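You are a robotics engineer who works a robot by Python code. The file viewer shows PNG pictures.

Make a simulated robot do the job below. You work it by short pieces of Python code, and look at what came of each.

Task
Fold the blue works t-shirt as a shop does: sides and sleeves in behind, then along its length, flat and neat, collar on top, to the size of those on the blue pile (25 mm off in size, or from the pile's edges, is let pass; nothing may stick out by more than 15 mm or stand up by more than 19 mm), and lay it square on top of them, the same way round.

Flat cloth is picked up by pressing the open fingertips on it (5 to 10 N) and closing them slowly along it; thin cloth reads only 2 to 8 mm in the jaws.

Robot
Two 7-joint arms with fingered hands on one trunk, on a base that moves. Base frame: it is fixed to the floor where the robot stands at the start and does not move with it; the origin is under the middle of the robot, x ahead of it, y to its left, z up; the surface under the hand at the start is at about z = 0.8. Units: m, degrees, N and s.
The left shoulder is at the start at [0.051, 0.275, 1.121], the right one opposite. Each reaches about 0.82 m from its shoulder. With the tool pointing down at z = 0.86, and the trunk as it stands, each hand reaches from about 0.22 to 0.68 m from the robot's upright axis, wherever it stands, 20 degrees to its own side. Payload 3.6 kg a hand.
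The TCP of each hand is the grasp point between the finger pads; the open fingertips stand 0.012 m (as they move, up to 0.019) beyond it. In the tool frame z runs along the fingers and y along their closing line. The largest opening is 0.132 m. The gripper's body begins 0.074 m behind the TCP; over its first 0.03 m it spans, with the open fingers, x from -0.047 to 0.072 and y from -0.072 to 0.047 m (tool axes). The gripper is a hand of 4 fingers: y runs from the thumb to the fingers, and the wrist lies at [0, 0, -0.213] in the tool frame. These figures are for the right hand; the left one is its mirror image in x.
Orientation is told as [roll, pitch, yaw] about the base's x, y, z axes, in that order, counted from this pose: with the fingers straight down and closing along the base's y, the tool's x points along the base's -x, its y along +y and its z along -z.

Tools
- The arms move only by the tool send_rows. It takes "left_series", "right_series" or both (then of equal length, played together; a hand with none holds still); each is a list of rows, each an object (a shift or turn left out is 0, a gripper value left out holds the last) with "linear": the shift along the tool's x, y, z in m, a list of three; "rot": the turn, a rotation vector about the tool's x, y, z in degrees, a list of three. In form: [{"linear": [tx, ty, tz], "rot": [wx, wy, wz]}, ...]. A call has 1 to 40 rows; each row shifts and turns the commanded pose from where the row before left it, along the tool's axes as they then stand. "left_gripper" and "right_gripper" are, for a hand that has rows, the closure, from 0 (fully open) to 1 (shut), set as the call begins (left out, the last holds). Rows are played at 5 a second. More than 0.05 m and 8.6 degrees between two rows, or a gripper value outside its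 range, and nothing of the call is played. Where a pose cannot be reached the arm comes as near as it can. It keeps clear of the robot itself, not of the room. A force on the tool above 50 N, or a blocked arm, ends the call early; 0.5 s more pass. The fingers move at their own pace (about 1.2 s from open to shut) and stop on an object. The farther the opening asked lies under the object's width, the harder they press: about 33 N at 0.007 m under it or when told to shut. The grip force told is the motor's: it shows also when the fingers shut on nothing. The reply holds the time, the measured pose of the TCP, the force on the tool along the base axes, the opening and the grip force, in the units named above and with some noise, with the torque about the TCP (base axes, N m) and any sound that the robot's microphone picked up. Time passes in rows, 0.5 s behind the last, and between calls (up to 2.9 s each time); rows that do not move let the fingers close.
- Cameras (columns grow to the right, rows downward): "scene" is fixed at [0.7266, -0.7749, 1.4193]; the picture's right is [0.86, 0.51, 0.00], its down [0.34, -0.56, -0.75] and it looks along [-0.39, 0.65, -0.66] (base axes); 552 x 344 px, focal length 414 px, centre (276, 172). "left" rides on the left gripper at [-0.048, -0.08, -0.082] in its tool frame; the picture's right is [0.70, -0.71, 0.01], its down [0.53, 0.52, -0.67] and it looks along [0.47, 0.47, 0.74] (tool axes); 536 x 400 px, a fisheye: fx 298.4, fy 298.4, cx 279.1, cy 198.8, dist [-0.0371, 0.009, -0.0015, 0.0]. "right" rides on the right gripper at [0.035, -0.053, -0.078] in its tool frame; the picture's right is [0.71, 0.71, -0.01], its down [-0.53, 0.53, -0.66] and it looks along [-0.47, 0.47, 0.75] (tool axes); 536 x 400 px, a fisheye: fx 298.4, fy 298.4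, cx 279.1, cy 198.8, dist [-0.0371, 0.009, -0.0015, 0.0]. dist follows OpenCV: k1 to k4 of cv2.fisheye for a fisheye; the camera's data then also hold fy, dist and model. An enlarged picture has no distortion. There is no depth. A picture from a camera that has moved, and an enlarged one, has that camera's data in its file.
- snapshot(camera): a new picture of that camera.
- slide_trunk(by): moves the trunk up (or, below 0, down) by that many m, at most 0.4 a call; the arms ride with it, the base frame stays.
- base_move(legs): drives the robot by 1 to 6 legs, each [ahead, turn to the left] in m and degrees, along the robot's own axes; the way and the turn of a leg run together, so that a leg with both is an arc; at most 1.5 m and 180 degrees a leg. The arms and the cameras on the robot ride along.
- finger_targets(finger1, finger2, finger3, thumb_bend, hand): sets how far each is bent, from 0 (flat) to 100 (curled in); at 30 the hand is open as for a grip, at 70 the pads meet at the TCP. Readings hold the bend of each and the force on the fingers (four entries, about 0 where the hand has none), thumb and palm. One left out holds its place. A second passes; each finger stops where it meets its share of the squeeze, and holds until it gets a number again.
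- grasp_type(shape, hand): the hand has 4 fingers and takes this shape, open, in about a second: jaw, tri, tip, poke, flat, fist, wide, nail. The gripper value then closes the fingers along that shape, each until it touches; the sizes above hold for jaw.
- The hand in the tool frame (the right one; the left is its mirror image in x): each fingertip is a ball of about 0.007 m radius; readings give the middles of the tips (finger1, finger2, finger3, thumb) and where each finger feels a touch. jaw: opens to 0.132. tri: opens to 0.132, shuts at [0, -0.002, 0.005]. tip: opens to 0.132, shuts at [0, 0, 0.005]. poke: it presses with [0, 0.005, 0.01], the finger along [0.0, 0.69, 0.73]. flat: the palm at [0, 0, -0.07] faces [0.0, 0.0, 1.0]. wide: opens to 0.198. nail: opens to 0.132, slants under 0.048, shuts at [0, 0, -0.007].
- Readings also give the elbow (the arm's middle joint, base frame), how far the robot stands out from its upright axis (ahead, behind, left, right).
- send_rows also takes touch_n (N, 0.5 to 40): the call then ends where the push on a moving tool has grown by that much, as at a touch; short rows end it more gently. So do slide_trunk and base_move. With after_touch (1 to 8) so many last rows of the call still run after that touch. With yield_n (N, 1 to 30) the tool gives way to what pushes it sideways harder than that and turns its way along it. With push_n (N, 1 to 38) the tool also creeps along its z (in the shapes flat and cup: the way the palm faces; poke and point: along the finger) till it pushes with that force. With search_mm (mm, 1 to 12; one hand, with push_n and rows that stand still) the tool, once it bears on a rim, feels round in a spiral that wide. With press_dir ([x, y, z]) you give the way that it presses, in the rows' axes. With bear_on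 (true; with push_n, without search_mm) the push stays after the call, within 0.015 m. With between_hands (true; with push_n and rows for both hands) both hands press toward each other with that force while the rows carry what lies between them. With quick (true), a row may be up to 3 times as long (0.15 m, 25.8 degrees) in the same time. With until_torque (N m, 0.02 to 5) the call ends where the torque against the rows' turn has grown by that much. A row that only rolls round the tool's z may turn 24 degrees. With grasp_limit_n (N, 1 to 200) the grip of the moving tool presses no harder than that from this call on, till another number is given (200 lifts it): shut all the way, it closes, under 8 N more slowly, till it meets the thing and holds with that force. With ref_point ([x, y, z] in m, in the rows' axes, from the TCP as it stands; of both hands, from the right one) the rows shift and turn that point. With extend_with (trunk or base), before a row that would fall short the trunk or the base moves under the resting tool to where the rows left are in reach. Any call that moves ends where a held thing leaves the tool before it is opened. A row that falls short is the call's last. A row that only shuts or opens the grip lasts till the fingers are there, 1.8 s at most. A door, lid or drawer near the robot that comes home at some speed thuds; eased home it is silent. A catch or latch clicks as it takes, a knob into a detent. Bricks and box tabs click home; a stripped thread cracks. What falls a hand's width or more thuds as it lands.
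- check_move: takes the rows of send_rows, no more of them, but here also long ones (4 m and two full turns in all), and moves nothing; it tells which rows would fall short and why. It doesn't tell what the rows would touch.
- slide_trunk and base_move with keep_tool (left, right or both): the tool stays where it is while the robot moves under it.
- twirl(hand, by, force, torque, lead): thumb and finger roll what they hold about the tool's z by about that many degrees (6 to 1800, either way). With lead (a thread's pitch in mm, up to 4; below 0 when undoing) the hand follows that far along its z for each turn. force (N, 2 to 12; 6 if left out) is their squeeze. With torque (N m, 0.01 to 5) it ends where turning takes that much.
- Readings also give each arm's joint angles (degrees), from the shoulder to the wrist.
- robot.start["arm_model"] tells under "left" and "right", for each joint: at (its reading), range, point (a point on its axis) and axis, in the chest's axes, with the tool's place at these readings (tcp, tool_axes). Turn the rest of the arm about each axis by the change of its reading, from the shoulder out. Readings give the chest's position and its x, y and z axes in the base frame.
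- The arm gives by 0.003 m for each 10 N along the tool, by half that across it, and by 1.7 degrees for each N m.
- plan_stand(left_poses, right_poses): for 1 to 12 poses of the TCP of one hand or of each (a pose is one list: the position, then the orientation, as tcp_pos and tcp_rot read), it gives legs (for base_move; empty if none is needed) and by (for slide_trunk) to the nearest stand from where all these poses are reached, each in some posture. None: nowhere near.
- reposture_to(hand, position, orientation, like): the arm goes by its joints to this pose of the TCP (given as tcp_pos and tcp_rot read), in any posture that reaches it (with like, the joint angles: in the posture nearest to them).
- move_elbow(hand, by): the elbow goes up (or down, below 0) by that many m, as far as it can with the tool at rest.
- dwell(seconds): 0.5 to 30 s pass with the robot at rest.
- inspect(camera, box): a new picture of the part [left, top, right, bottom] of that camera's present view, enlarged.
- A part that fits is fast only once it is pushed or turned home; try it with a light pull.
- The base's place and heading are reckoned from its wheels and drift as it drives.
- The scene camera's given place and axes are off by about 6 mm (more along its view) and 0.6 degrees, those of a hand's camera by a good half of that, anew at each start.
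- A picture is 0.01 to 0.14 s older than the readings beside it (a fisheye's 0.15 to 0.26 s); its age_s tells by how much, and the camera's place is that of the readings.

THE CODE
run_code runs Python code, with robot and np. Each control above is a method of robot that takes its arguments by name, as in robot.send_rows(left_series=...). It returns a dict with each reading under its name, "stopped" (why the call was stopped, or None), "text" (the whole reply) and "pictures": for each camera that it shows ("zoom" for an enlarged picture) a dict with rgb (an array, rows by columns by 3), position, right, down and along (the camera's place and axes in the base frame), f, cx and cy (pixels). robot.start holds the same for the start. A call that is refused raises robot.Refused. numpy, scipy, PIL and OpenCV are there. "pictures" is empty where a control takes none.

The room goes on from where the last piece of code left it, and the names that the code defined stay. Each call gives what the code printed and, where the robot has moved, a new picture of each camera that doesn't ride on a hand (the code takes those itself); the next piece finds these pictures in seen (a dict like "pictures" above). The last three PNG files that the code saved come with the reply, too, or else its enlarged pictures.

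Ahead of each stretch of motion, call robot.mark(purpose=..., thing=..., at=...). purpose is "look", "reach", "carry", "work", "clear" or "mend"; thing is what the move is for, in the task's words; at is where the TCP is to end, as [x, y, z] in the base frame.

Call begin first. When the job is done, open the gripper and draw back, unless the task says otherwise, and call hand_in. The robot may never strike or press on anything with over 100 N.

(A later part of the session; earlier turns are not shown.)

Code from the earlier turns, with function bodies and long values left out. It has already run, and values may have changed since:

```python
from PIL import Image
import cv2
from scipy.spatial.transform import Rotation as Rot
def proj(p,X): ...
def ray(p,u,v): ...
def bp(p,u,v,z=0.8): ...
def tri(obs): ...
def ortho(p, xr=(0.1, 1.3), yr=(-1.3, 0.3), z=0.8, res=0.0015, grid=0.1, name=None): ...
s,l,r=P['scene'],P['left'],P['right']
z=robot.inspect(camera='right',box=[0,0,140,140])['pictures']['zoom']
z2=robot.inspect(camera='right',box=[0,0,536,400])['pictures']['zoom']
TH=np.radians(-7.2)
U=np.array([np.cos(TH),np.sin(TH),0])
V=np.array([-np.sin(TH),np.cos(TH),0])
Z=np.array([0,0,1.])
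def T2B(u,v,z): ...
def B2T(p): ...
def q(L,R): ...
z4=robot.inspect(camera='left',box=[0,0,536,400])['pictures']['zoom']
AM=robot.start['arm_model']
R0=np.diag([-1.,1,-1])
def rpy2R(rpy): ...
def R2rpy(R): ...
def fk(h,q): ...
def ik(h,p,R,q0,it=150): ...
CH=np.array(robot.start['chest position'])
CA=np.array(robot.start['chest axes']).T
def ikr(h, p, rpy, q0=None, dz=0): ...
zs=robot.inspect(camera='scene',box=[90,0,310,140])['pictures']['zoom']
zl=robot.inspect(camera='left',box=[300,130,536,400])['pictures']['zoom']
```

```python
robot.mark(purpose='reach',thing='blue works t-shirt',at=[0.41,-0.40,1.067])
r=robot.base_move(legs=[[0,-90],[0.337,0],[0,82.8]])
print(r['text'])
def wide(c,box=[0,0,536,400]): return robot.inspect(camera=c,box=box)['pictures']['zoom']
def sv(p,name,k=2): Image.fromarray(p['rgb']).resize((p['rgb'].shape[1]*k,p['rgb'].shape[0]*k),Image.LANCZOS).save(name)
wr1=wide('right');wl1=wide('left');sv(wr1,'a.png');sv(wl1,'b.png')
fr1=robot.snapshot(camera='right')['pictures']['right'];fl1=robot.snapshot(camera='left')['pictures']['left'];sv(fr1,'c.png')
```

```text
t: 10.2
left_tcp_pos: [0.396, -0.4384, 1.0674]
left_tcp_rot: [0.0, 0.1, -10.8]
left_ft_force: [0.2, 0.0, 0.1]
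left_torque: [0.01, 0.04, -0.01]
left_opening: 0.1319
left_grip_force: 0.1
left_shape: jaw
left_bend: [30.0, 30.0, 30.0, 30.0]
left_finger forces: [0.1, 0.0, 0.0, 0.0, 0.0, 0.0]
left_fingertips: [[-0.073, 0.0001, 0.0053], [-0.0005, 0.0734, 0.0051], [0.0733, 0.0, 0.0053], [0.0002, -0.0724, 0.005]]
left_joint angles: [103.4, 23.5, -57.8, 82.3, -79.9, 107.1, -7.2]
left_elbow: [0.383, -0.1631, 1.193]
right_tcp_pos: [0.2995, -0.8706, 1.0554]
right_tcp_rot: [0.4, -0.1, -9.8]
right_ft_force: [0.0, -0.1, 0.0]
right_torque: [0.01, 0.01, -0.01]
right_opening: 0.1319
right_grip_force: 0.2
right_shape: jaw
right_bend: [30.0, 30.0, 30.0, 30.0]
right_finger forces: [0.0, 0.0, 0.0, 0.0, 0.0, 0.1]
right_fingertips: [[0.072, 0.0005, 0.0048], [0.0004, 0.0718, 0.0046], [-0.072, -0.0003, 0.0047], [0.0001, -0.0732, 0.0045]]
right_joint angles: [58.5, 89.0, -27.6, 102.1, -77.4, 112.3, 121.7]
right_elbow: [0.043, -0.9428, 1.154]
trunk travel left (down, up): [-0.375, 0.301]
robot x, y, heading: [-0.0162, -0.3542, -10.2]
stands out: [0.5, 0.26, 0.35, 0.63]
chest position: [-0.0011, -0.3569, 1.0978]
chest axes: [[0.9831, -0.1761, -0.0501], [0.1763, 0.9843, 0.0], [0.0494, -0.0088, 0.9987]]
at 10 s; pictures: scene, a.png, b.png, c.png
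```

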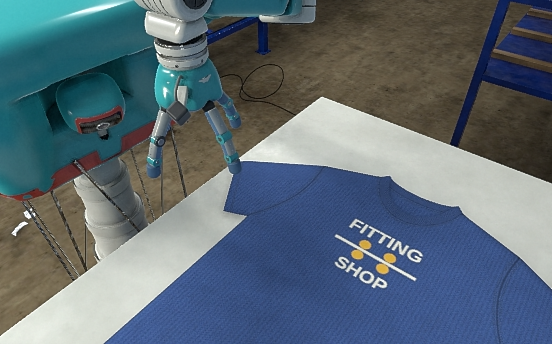

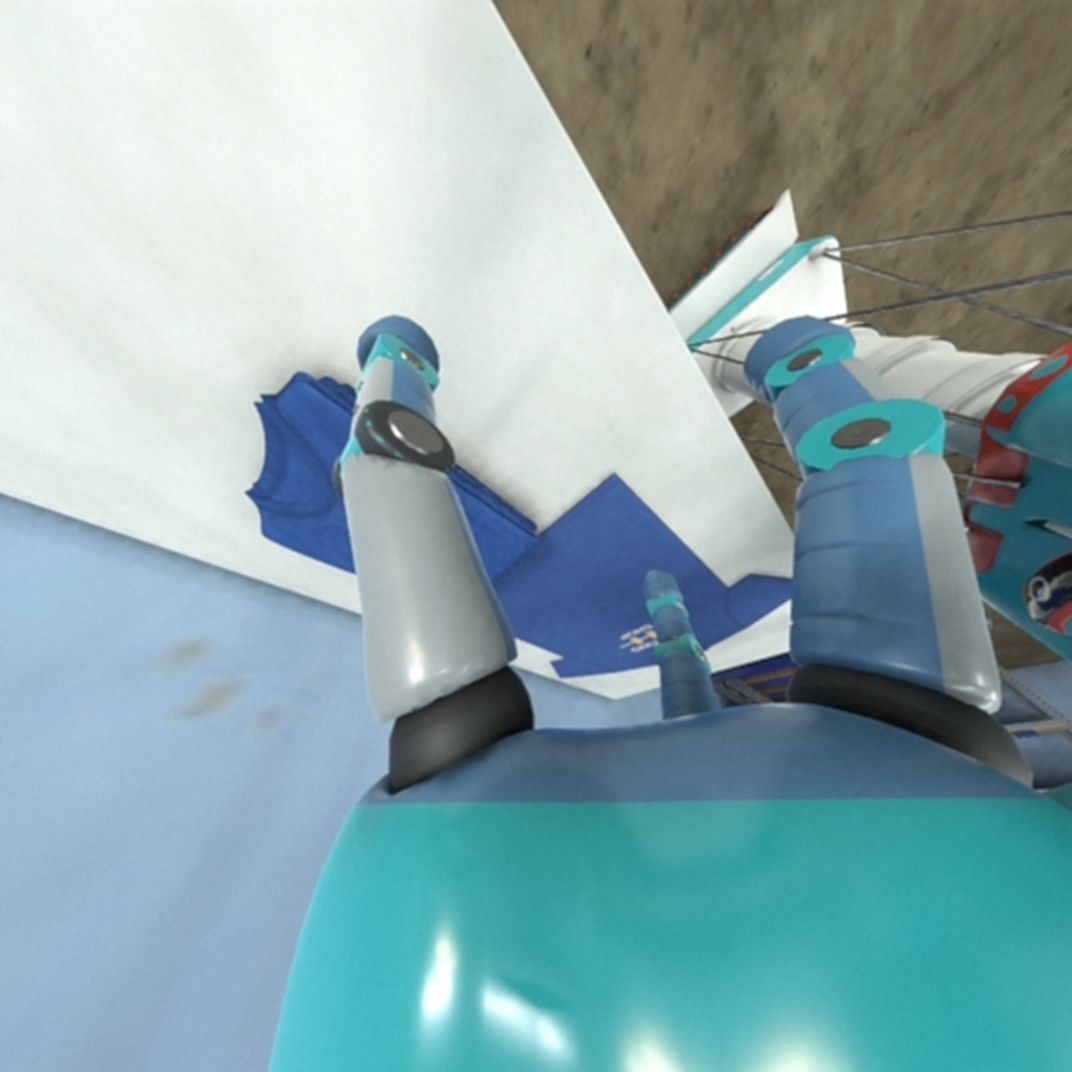

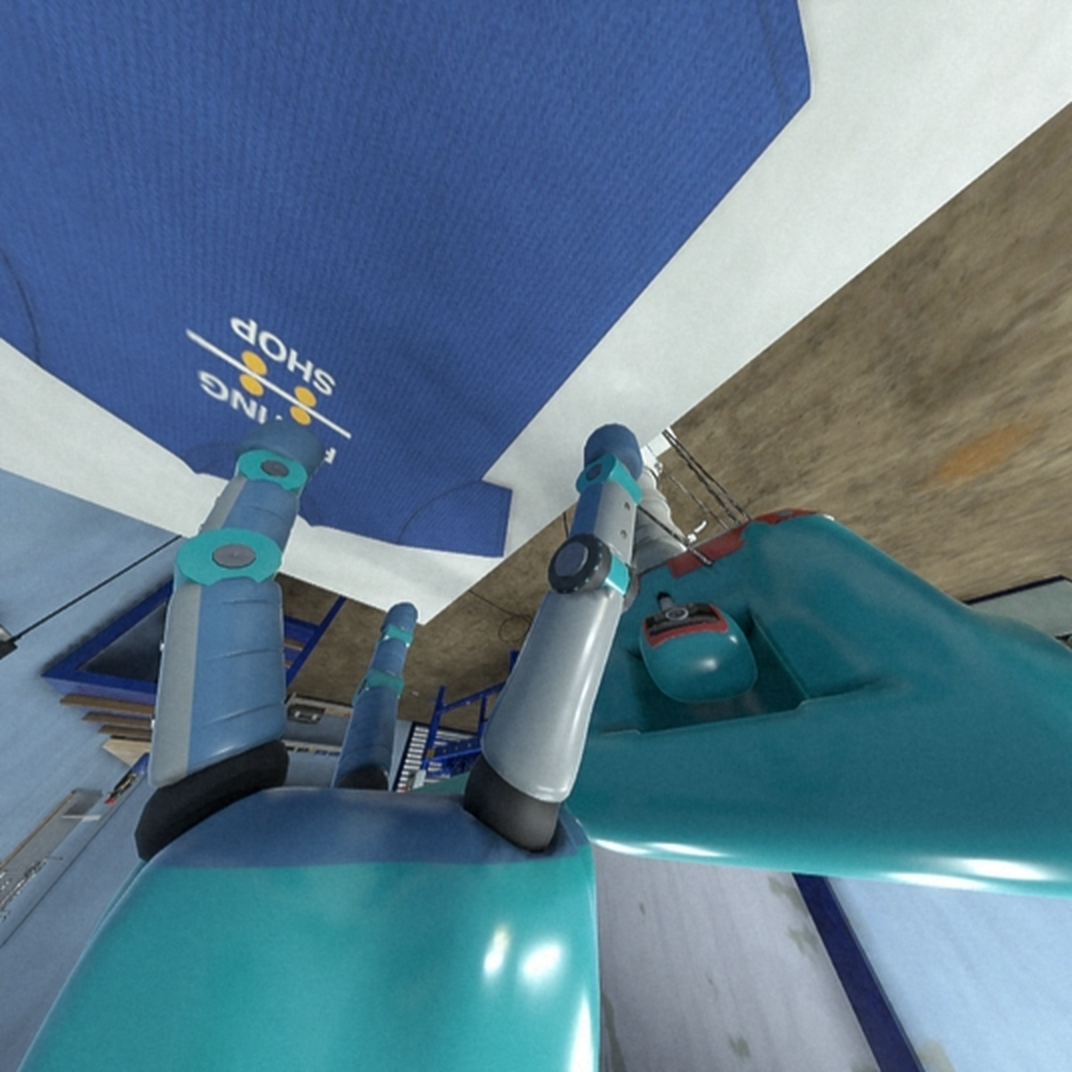

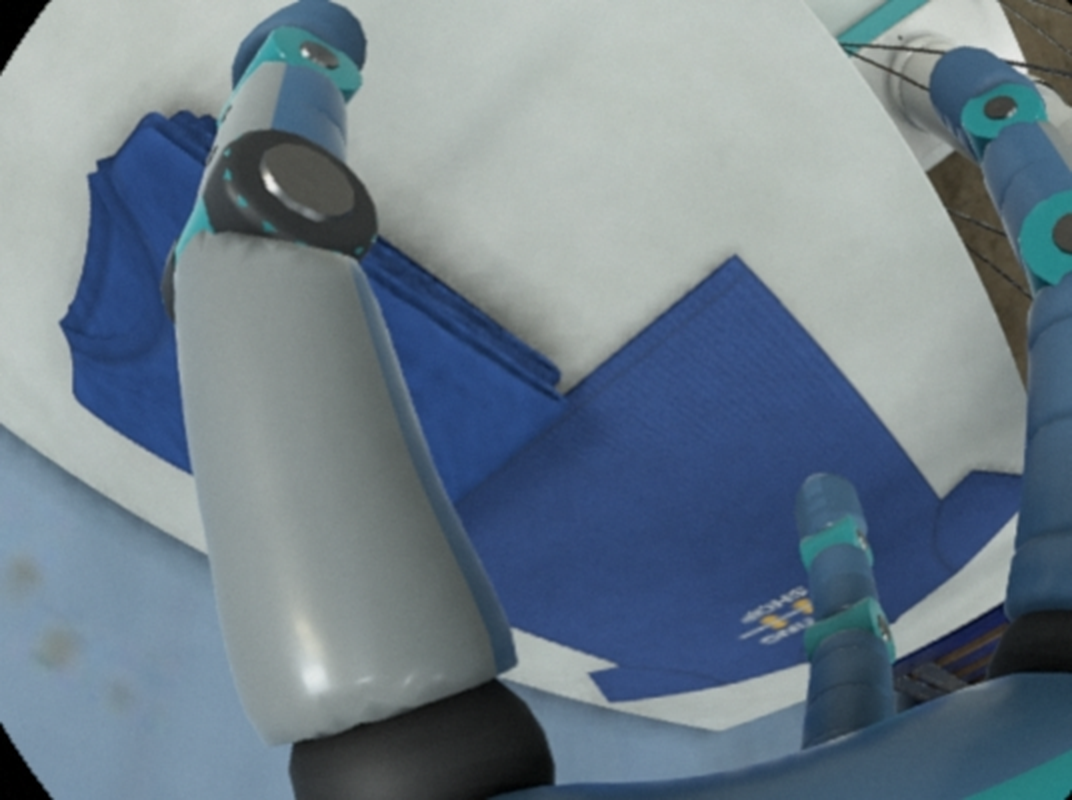

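```python
def orthoT(p,ur=(0.2,1.15),vr=(-1.3,0.3),z=0.8,res=0.0015,grid=0.1,name=None):
    us=np.arange(ur[1],ur[0],-res);vs=np.arange(vr[1],vr[0],-res)
    Vv,Uu=np.meshgrid(vs,us)
    X=Uu[...,None]*U+Vv[...,None]*V+z*Z
    uv=proj(p,X).astype(np.float32)
    im=cv2.remap(np.ascontiguousarray(p['rgb']),uv[...,0],uv[...,1],cv2.INTER_CUBIC)
    if grid:
        ov=im.copy()
        for x in np.arange(np.ceil(ur[0]/grid)*grid,ur[1],grid):
            r=int(round((ur[1]-x)/res));cv2.line(ov,(0,r),(im.shape[1],r),(255,255,0),1);cv2.putText(im,f'{x:.2f}',(2,r-2),0,0.4,(255,60,60),1)
        for y in np.arange(np.ceil(vr[0]/grid)*grid,vr[1],grid):
            c=int(round((vr[1]-y)/res));cv2.line(ov,(c,0),(c,im.shape[0]),(255,255,0),1);cv2.putText(im,f'{y:.2f}',(c+2,12),0,0.4,(255,60,60),1)
        im=cv2.addWeighted(im,0.75,ov,0.25,0)
    if name: Image.fromarray(im).save(name)
    return im
zp=wide('right',[10,30,310,280]);sv(zp,'a.png')
orthoT(fr1,name='b.png');orthoT(wl1,name='c.png')
```

```text
at 10 s; pictures: a.png, b.png, c.png
```

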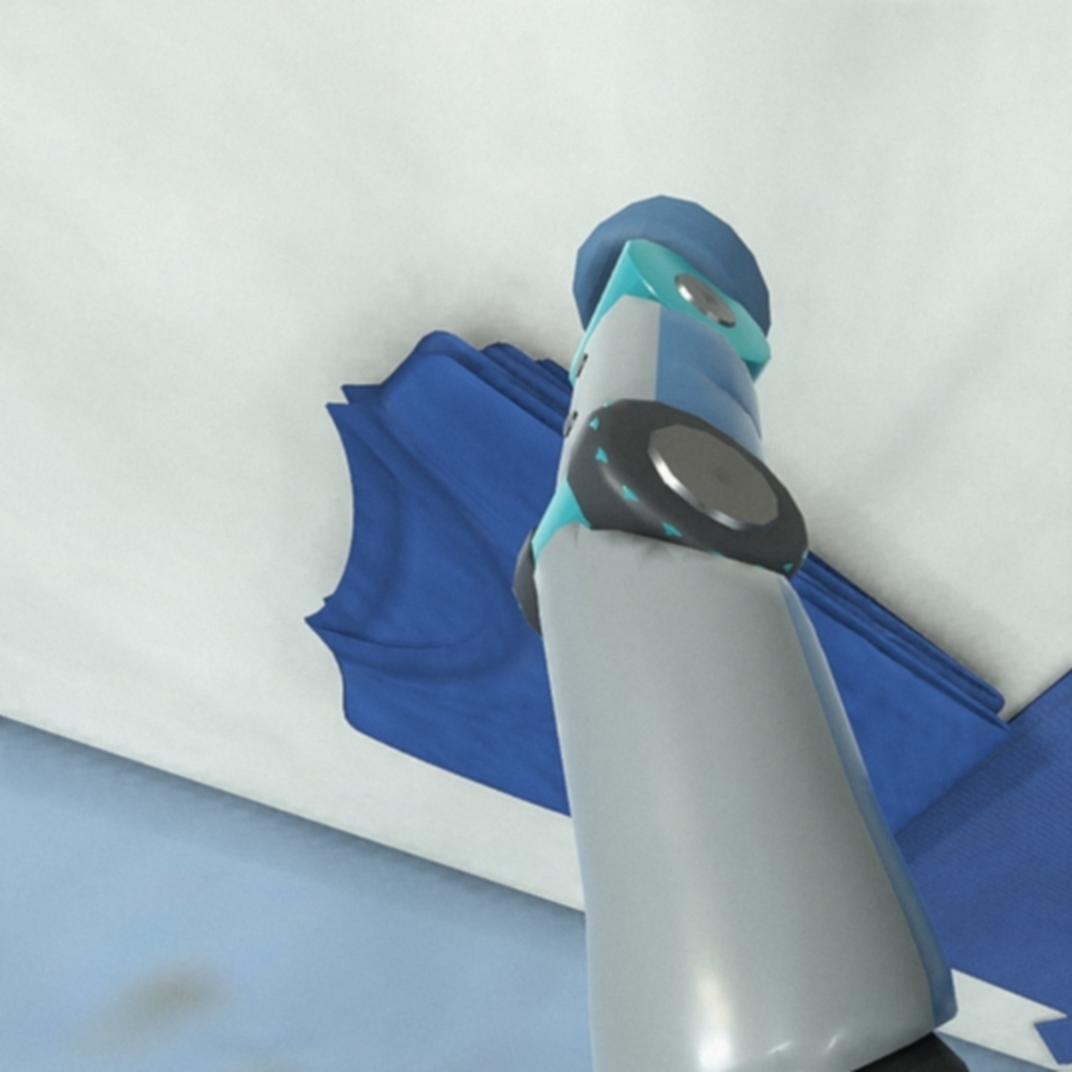

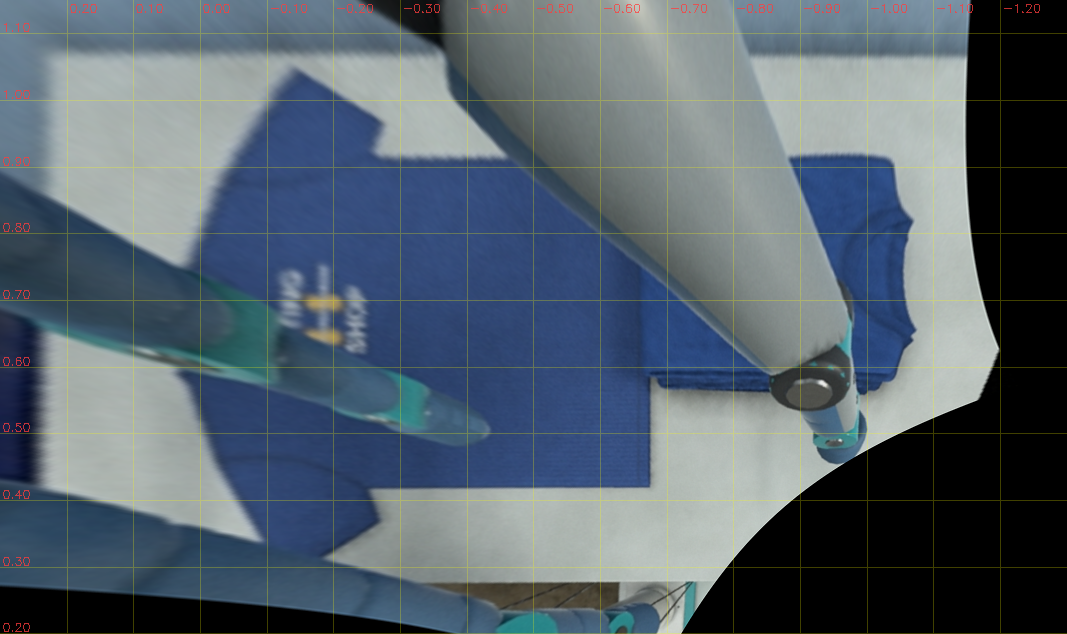

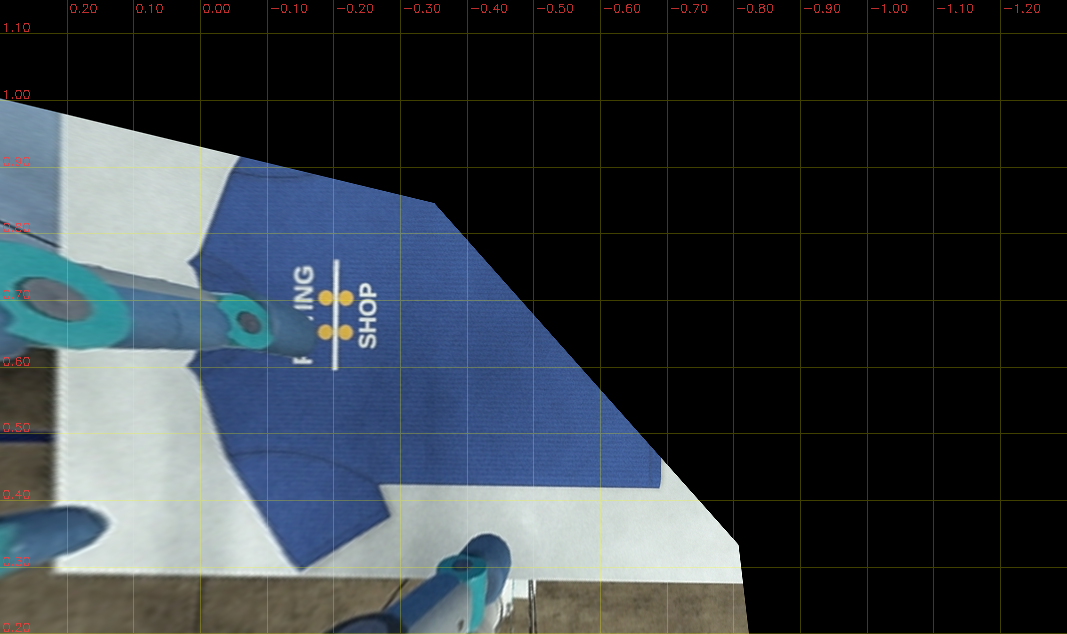

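```python
def crop(p,box,k,name=None):
    im=Image.fromarray(p['rgb']).crop(box);im=im.resize((im.width*k,im.height*k),Image.BICUBIC)
    a=np.array(im).astype(float);a=(255*(a/255)**0.7).astype(np.uint8)
    if name: Image.fromarray(a).save(name)
    return a
crop(z2,(0,0,130,230),5,'a.png')
zq=wide('right',[220,120,380,260]);sv(zq,'b.png')
zk=wide('right',[20,40,130,250]);sv(zk,'c.png');print(zk['rgb'].shape)
```

```text
(536, 536, 3)
at 10 s; pictures: a.png, b.png, c.png
```

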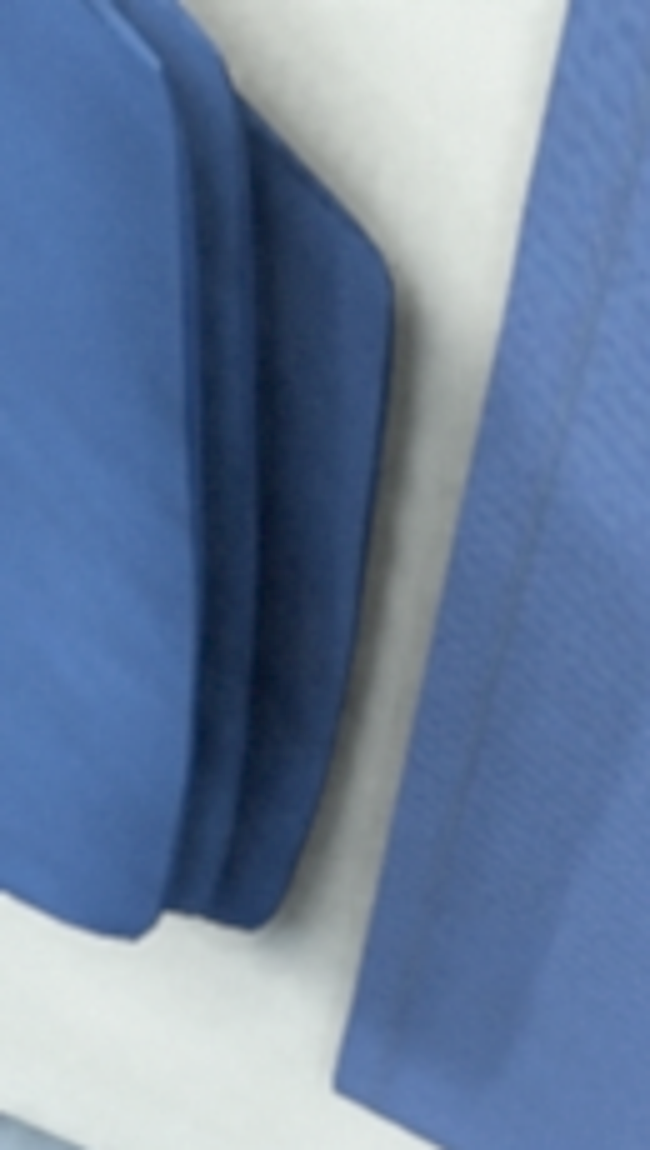

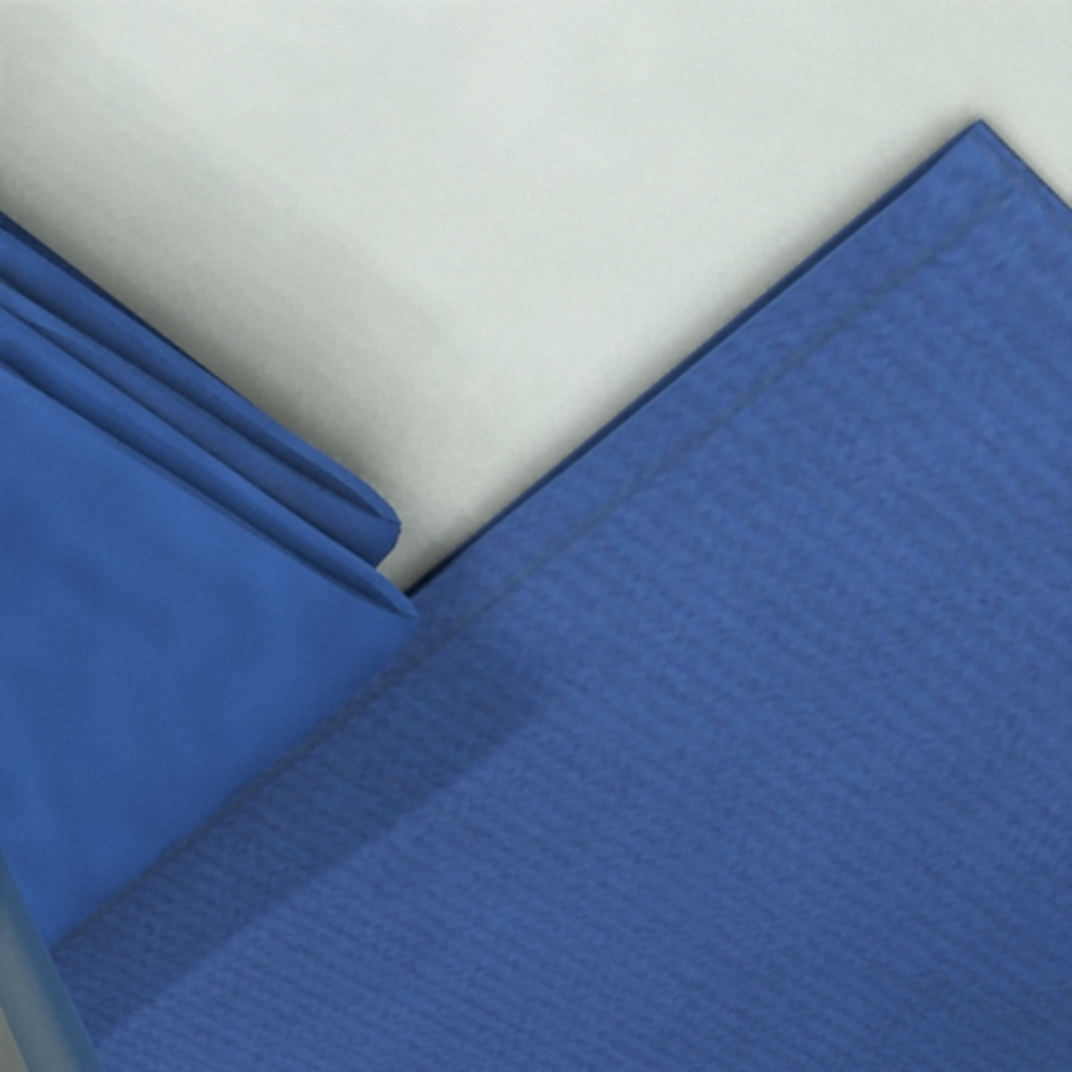

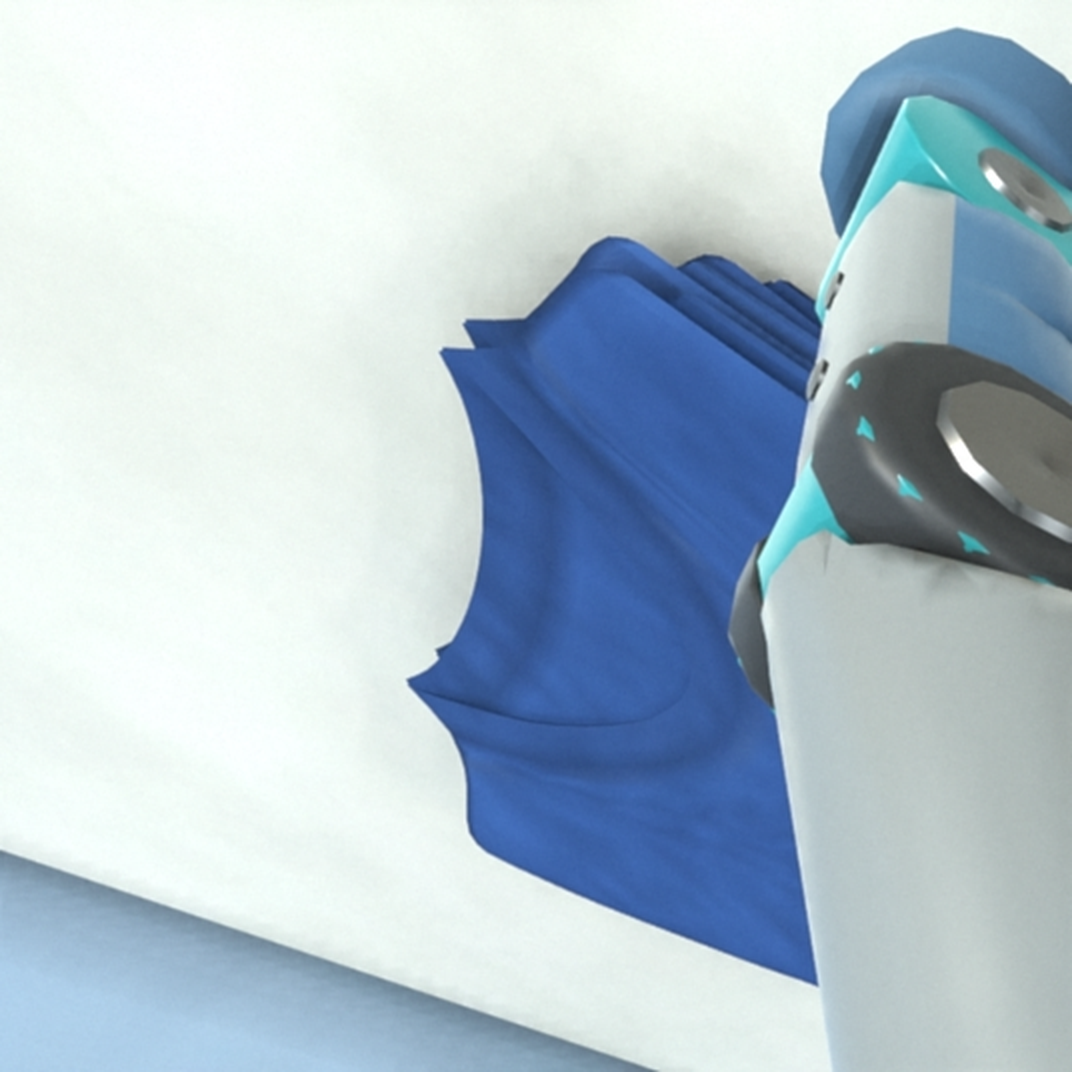

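```python
X,e=tri([(z2,160/5,66/5),(zq,417/2,617/2)]);print(B2T(X),e)
X,e=tri([(z2,392/5,275/5),(zq,400/2,524/2)]);print(B2T(X),e)
print('hem corner',B2T(bp(zq,981/2,120/2,0.801)), B2T(bp(z2,335/5,1086/5,0.801)))
for h in (0.835,0.845,0.855):
    print(h)
    for nm,p,u,v in [('near fold',zq,417/2,617/2),('near fold z2',z2,32,66/5),('far fold z2',z2,140/5,938/5),('far side z2',z2,0,890/5),('sh near',zk,600/2,268/2),('col near',zk,442/2,350/2),('col far',zk,408/2,682/2),('sh far',zk,474/2,842/2),('far side',zk,816/2,982/2),('near side',zk,805/2,397/2)]:
        print('  ',nm,B2T(bp(p,u,v,h)).round(3))
```

```text
[ 0.55304482 -0.69890968  0.85210288] [array([-1.5,  0.8]), array([ 2.9, -3.3])]
[ 0.56368151 -0.69432586  0.81098759] [array([-0.2,  0.1]), array([ 0.5, -0.6])]
hem corner [ 0.41958329 -0.67305763  0.801     ] [ 0.90431929 -0.6792713   0.801     ]
0.835
   near fold [ 0.566 -0.688  0.835]
   near fold z2 [ 0.559 -0.713  0.835]
   far fold z2 [ 0.831 -0.712  0.835]
   far side z2 [ 0.848 -0.745  0.835]
   sh near [ 0.57  -1.023  0.835]
   col near [ 0.625 -1.053  0.835]
   col far [ 0.773 -1.049  0.835]
   sh far [ 0.854 -1.02   0.835]
   far side [ 0.856 -0.881  0.835]
   near side [ 0.568 -0.97   0.835]
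0.845
   near fold [ 0.56  -0.694  0.845]
   near fold z2 [ 0.554 -0.704  0.845]
   far fold z2 [ 0.818 -0.704  0.845]
   far side z2 [ 0.834 -0.735  0.845]
   sh near [ 0.564 -1.018  0.845]
   col near [ 0.617 -1.047  0.845]
   col far [ 0.759 -1.043  0.845]
   sh far [ 0.838 -1.015  0.845]
   far side [ 0.84  -0.881  0.845]
   near side [ 0.562 -0.967  0.845]
0.855
   near fold [ 0.553 -0.7    0.855]
   near fold z2 [ 0.55  -0.695  0.855]
   far fold z2 [ 0.804 -0.695  0.855]
   far side z2 [ 0.82  -0.726  0.855]
   sh near [ 0.557 -1.013  0.855]
   col near [ 0.608 -1.041  0.855]
   col far [ 0.746 -1.037  0.855]
   sh far [ 0.822 -1.01   0.855]
   far side [ 0.824 -0.881  0.855]
   near side [ 0.555 -0.964  0.855]
at 10 s; pictures: none, as the robot has not moved
```

```python
from scipy.spatial.transform import Slerp
from scipy.interpolate import CubicSpline, PchipInterpolator
LAST=dict(r)
def upd(r):
    global LAST
    LAST=dict(r);return r
def pose(h): return np.array(LAST[h+'_tcp_pos']),rpy2R(LAST[h+'_tcp_rot'])
def RT(yaw,tu=0,tv=0):
    # yaw in table axes; tu/tv: fingers lean toward +u/+v by that many degrees
    return (Rot.from_rotvec(-V*np.radians(tu))*Rot.from_rotvec(U*np.radians(tv))).as_matrix()@rpy2R([0,0,yaw+np.degrees(TH)])
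def torows(p0,R0_,ps,Rs):
    rows=[];p,R=p0,R0_
    for pn,Rn in zip(ps,Rs):
        rows.append({'linear':(R.T@(pn-p)).tolist(),'rot':Rot.from_matrix(R.T@Rn).as_rotvec(degrees=True).tolist()});p,R=pn,Rn
    return rows
def ease(n,a=0.25):
    t=(np.arange(n)+0.5)/n;w=np.minimum(1,np.minimum(t,1-t)/a) if a>0 else np.ones(n);return np.cumsum(w)/w.sum()
def path(h,wps,n,a=0.25,knots=None):
    # wps: list of (table-frame position, R); smooth path from the present pose
    p0,R0_=pose(h);Ps=np.array([p0]+[T2B(*w[0]) for w in wps]);Rs=[R0_]+[w[1] for w in wps]
    if knots is None:
        d=np.r_[0,np.cumsum(np.linalg.norm(np.diff(Ps,axis=0),axis=1)+1e-6)];d/=d[-1]
    else: d=np.array(knots,float)
    sv_=np.clip(ease(n,a),0,1)
    PT=np.array([B2T(p) for p in Ps])
    ps=[T2B(*x) for x in (PchipInterpolator(d,PT)(sv_) if len(d)>2 else PT[0]+np.outer(sv_,PT[1]-PT[0]))]
    return torows(p0,R0_,ps,Slerp(d,Rot.from_matrix(Rs))(sv_).as_matrix())
def rep(r=None):
    r=r or LAST
    print('t',r['t'],'stopped',r.get('stopped'))
    for h in ('left','right'):
        print(h,B2T(np.array(r[h+'_tcp_pos'])).round(4),'rot',r[h+'_tcp_rot'],'F',B2T(np.array(r[h+'_ft_force'])).round(1),'open',r[h+'_opening'],'grip',r[h+'_grip_force'],'q',np.round(r[h+'_joint angles']))
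def mx(rows): return round(max(np.linalg.norm(x['linear']) for x in rows),3),round(max(np.linalg.norm(x['rot']) for x in rows),1)
def mk(purpose,at,thing='blue works t-shirt'): robot.mark(purpose=purpose,thing=thing,at=T2B(*at).round(3).tolist())
Lr=path('left',[((0.526,-0.033,0.88),RT(90))],15)
Rr=path('right',[((0.50,-0.68,0.96),RT(68)),((0.526,-0.655,0.88),RT(90))],15,knots=[0,0.75,1])
print(mx(Lr),mx(Rr))
print(robot.check_move(left_series=Lr,right_series=Rr)['text'])
```

```text
(np.float64(0.036), np.float64(8.3)) (np.float64(0.029), np.float64(8.4))
every row is in reach
left fingertips at the last pose, as now bent (base frame): [[0.526, -0.026, 0.877], [0.444, -0.089, 0.877], [0.508, -0.171, 0.877], [0.589, -0.107, 0.877]]
right fingertips at the last pose, as now bent (base frame): [[0.43, -0.787, 0.876], [0.368, -0.707, 0.876], [0.448, -0.644, 0.876], [0.511, -0.725, 0.876]]
at 10 s; pictures: scene
```

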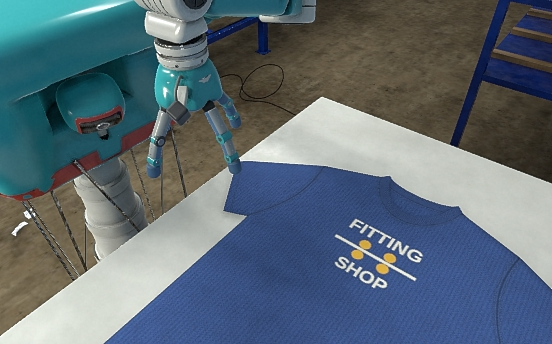

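```python
mk('reach',(0.526,-0.033,0.88))
upd(robot.grasp_type(shape='tip',hand='left'));upd(robot.grasp_type(shape='tip',hand='right'))
Lr=path('left',[((0.526,-0.033,0.88),RT(90))],16)
Rr=path('right',[((0.50,-0.68,0.96),RT(68)),((0.526,-0.655,0.88),RT(90))],16,knots=[0,0.75,1])
r=upd(robot.send_rows(left_series=Lr,right_series=Rr,left_gripper=0.66,right_gripper=0.66));rep()
print(r['left_fingertips'],r['right_fingertips'],r['left_bend'])
wl2=wide('left');wr2=wide('right');sv(wl2,'a.png');sv(wr2,'b.png')
a=orthoT(wl2,ur=(0.35,0.8),vr=(-0.2,0.1),z=0.801,res=0.0006,grid=0.05);b=orthoT(wr2,ur=(0.35,0.8),vr=(-0.8,-0.5),z=0.801,res=0.0006,grid=0.05)
Image.fromarray(np.hstack([a,b])).save('c.png')
```

```text
t 16.5 stopped None
left [ 0.5258 -0.0333  0.8825] rot [0.0, 0.2, 82.4] F [-0.6  0.3  0.2] open 0.0452 grip 0.0 q [ 76.  73. -73. 100. -86.  82.  46.]
right [ 0.5247 -0.655   0.8821] rot [0.1, -0.3, 82.5] F [0.4 0.1 0.1] open 0.0448 grip 0.0 q [ 71.  57. -60.  93. -94.  93.  46.]
[[-0.095, 0.0004, -0.0083], [0.0003, 0.0288, 0.0054], [0.0952, 0.0005, -0.0103], [-0.0004, -0.0292, 0.005]] [[0.0934, 0.0002, -0.0075], [0.0002, 0.0283, 0.0047], [-0.0924, -0.0001, -0.0072], [-0.0001, -0.0296, 0.0054]] [6.0, 57.0, 4.0, 56.0]
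at 17 s; pictures: scene, a.png, b.png, c.png
```

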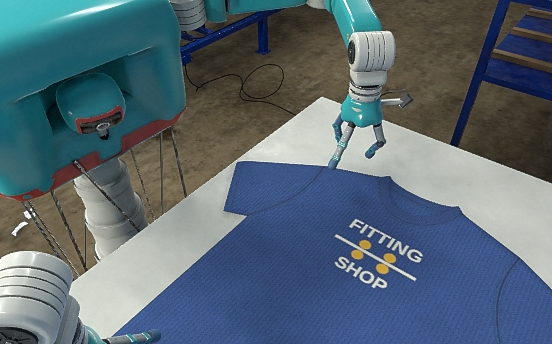

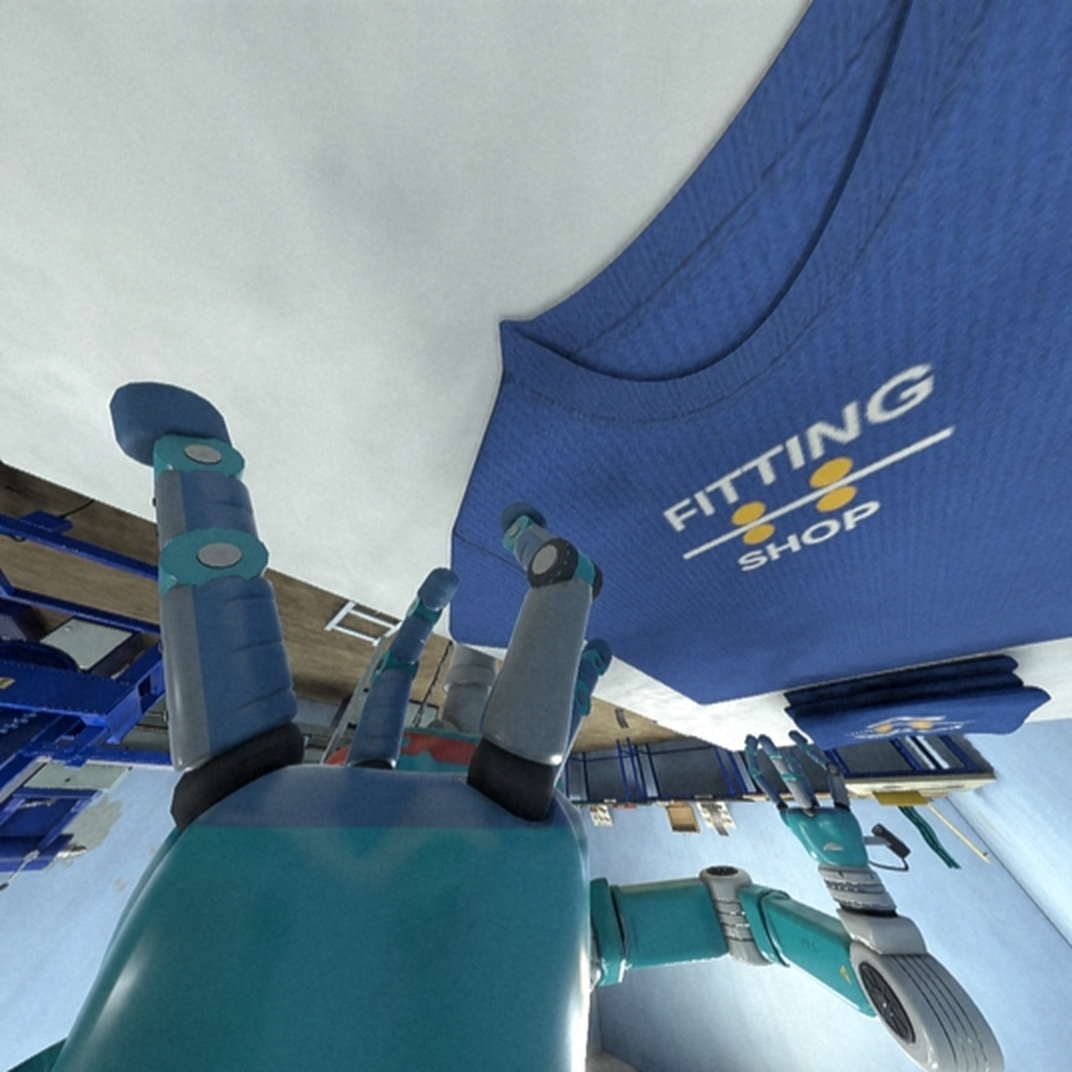

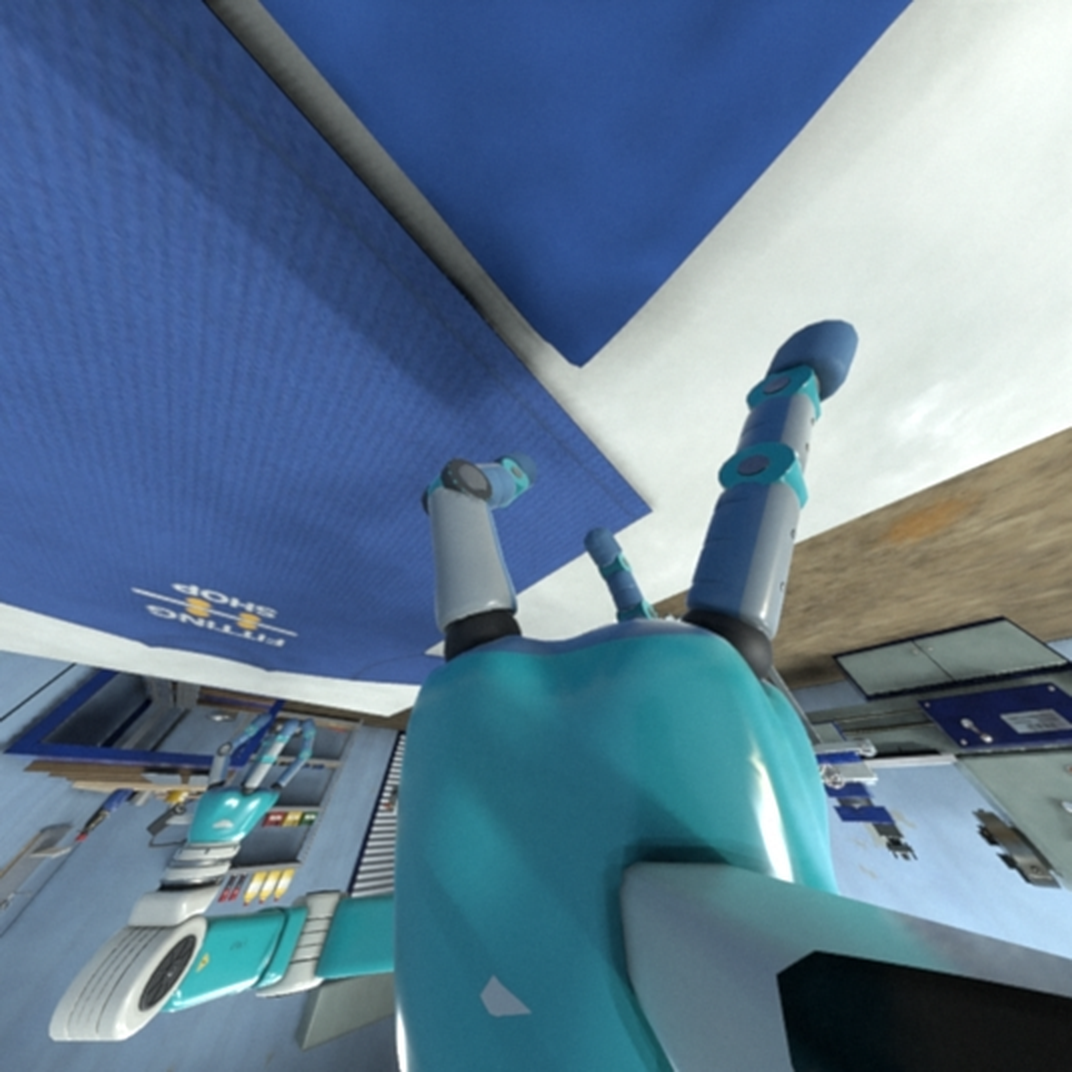

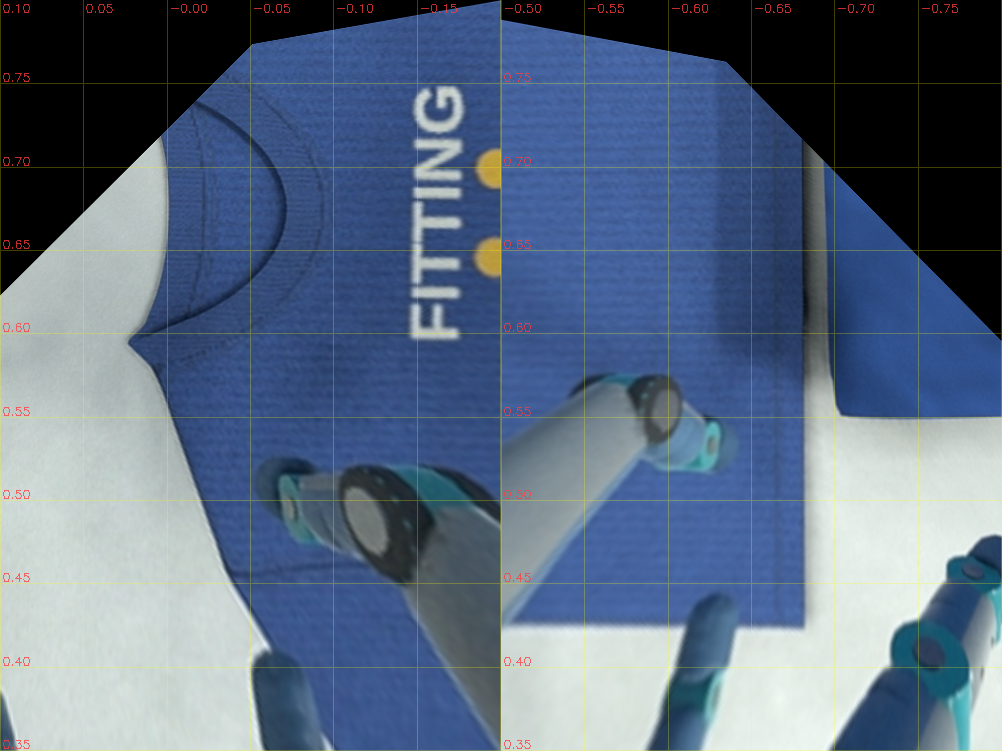

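```python
ZR={'linear':[0,0,0],'rot':[0,0,0]}
mk('reach',(0.533,-0.03,0.813))
r=upd(robot.send_rows(left_series=path('left',[((0.533,-0.030,0.822),RT(90))],5),right_series=path('right',[((0.532,-0.660,0.822),RT(90))],5)));rep()
r=upd(robot.send_rows(left_series=[ZR]*6,right_series=[ZR]*6,push_n=7));print(r['text'])
```

```text
t 18.0 stopped None
left [ 0.5331 -0.03    0.8217] rot [-0.2, -0.1, 82.9] F [-0.6  0.2  0. ] open 0.0452 grip 0.1 q [ 70.  69. -75.  96. -92.  76.  45.]
right [ 0.5313 -0.6604  0.8223] rot [-0.2, 0.2, 83.0] F [0.3 0.2 0.1] open 0.0448 grip 0.0 q [  66.   55.  -63.   89. -100.   87.   43.]
t: 19.7
left_tcp_pos: [0.5251, -0.0966, 0.812]
left_tcp_rot: [-0.3, 0.0, 83.0]
left_ft_force: [-1.1, 0.5, 7.7]
left_mean force: [-0.73, 0.52, 3.67]
left_torque: [0.04, 0.05, -0.03]
left_opening: 0.0456
left_grip_force: 0.1
left_shape: tip
left_bend: [6.0, 57.0, 4.0, 56.0]
left_finger forces: [0.0, 0.0, 0.0, 0.1, 0.0, 0.0]
left_fingertips: [[-0.095, 0.0004, -0.0083], [0.0003, 0.0288, 0.0054], [0.0952, 0.0005, -0.0103], [-0.0004, -0.0292, 0.005]]
left_joint angles: [69.3, 68.2, -75.6, 95.7, -92.4, 75.4, 45.3]
left_elbow: [0.3301, 0.1061, 1.0988]
right_tcp_pos: [0.445, -0.722, 0.8175]
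right_tcp_rot: [-0.4, 0.1, 83.0]
right_ft_force: [0.0, 0.6, 7.5]
right_mean force: [-0.03, 0.55, 4.7]
right_torque: [-0.11, -0.06, -0.02]
right_opening: 0.0441
right_grip_force: 0.1
right_shape: tip
right_bend: [8.0, 57.0, 7.0, 57.0]
right_finger forces: [0.0, 0.1, 0.0, 0.0, 0.0, 0.1]
right_fingertips: [[0.0934, 0.0002, -0.0075], [0.0002, 0.0283, 0.0047], [-0.0924, -0.0001, -0.0072], [0.0001, -0.0293, 0.006]]
right_joint angles: [65.9, 54.3, -62.9, 88.5, -100.0, 86.3, 42.9]
right_elbow: [0.194, -0.8671, 1.0542]
left joints allow a turn about the tool's z of: [210.0, -120.0]
right joints allow a turn about the tool's z of: [130.0, -210.0]
trunk travel left (down, up): [-0.375, 0.301]
robot x, y, heading: [-0.0163, -0.3542, -10.2]
stands out: [0.59, 0.26, 0.59, 0.54]
chest position: [-0.0023, -0.3568, 1.0975]
chest axes: [[0.9831, -0.1761, -0.0491], [0.1763, 0.9843, -0.0001], [0.0484, -0.0086, 0.9988]]
at 20 s; pictures: scene
```

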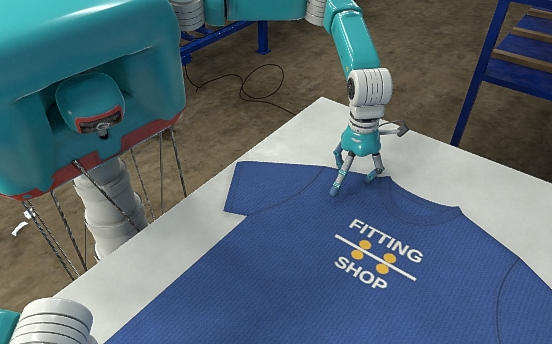

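```python
mk('work',(0.533,-0.03,0.812))
for g,n in ((0.77,2),(0.88,2),(1.0,4)):
    r=upd(robot.send_rows(left_series=[ZR]*n,right_series=[ZR]*n,push_n=7,left_gripper=g,right_gripper=g));rep()
print(r['left_fingertips'],r['right_fingertips'],r['left_finger forces'],r['right_finger forces'])
sv(wide('left',[150,100,400,350]),'a.png');sv(wide('right',[150,100,400,350]),'b.png');sv(wide('scene',[300,130,420,205]),'c.png')
```

```text
t 20.7 stopped None
left [ 0.5338 -0.0303  0.8083] rot [-0.2, 0.0, 82.9] F [-0.3  0.5  0. ] open 0.0285 grip 18.9 q [ 69.  68. -76.  96. -93.  75.  45.]
right [ 0.5326 -0.6605  0.813 ] rot [-0.2, 0.2, 83.0] F [0.6 0.3 0.1] open 0.0277 grip 14.3 q [  66.   54.  -63.   89. -100.   86.   43.]
t 22.3 stopped None
left [ 0.5332 -0.0306  0.8101] rot [-0.6, 0.0, 82.9] F [-0.2  0.6  7.6] open 0.0118 grip 0.5 q [ 69.  68. -76.  96. -93.  75.  45.]
right [ 0.5319 -0.66    0.8169] rot [-0.6, 0.1, 83.0] F [-0.1 -0.3 10.8] open 0.0167 grip 0.1 q [  66.   54.  -63.   89. -100.   86.   43.]
t 24.0 stopped None
left [ 0.5333 -0.0309  0.8093] rot [-0.5, 0.1, 82.9] F [0.2 0.3 6.7] open 0.0122 grip 32.8 q [ 69.  68. -76.  96. -93.  75.  45.]
right [ 0.532  -0.6603  0.818 ] rot [-0.4, 0.1, 83.0] F [-0.1  0.7  6.1] open 0.0 grip 33.0 q [  66.   54.  -63.   89. -100.   86.   43.]
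[[-0.0765, -0.0008, 0.0035], [-0.0004, 0.0062, 0.0024], [0.0786, 0.0, 0.0015], [0.0003, -0.0045, 0.0025]] [[0.0842, -0.0003, -0.0002], [0.0004, 0.0082, 0.0057], [-0.0861, -0.0004, -0.0003], [-0.0001, -0.0057, 0.0045]] [0.0, 0.0, 0.0, 0.0, 0.0, 0.0] [0.0, 0.1, 0.0, 0.1, 0.1, 0.0]
at 24 s; pictures: scene, a.png, b.png, c.png
```

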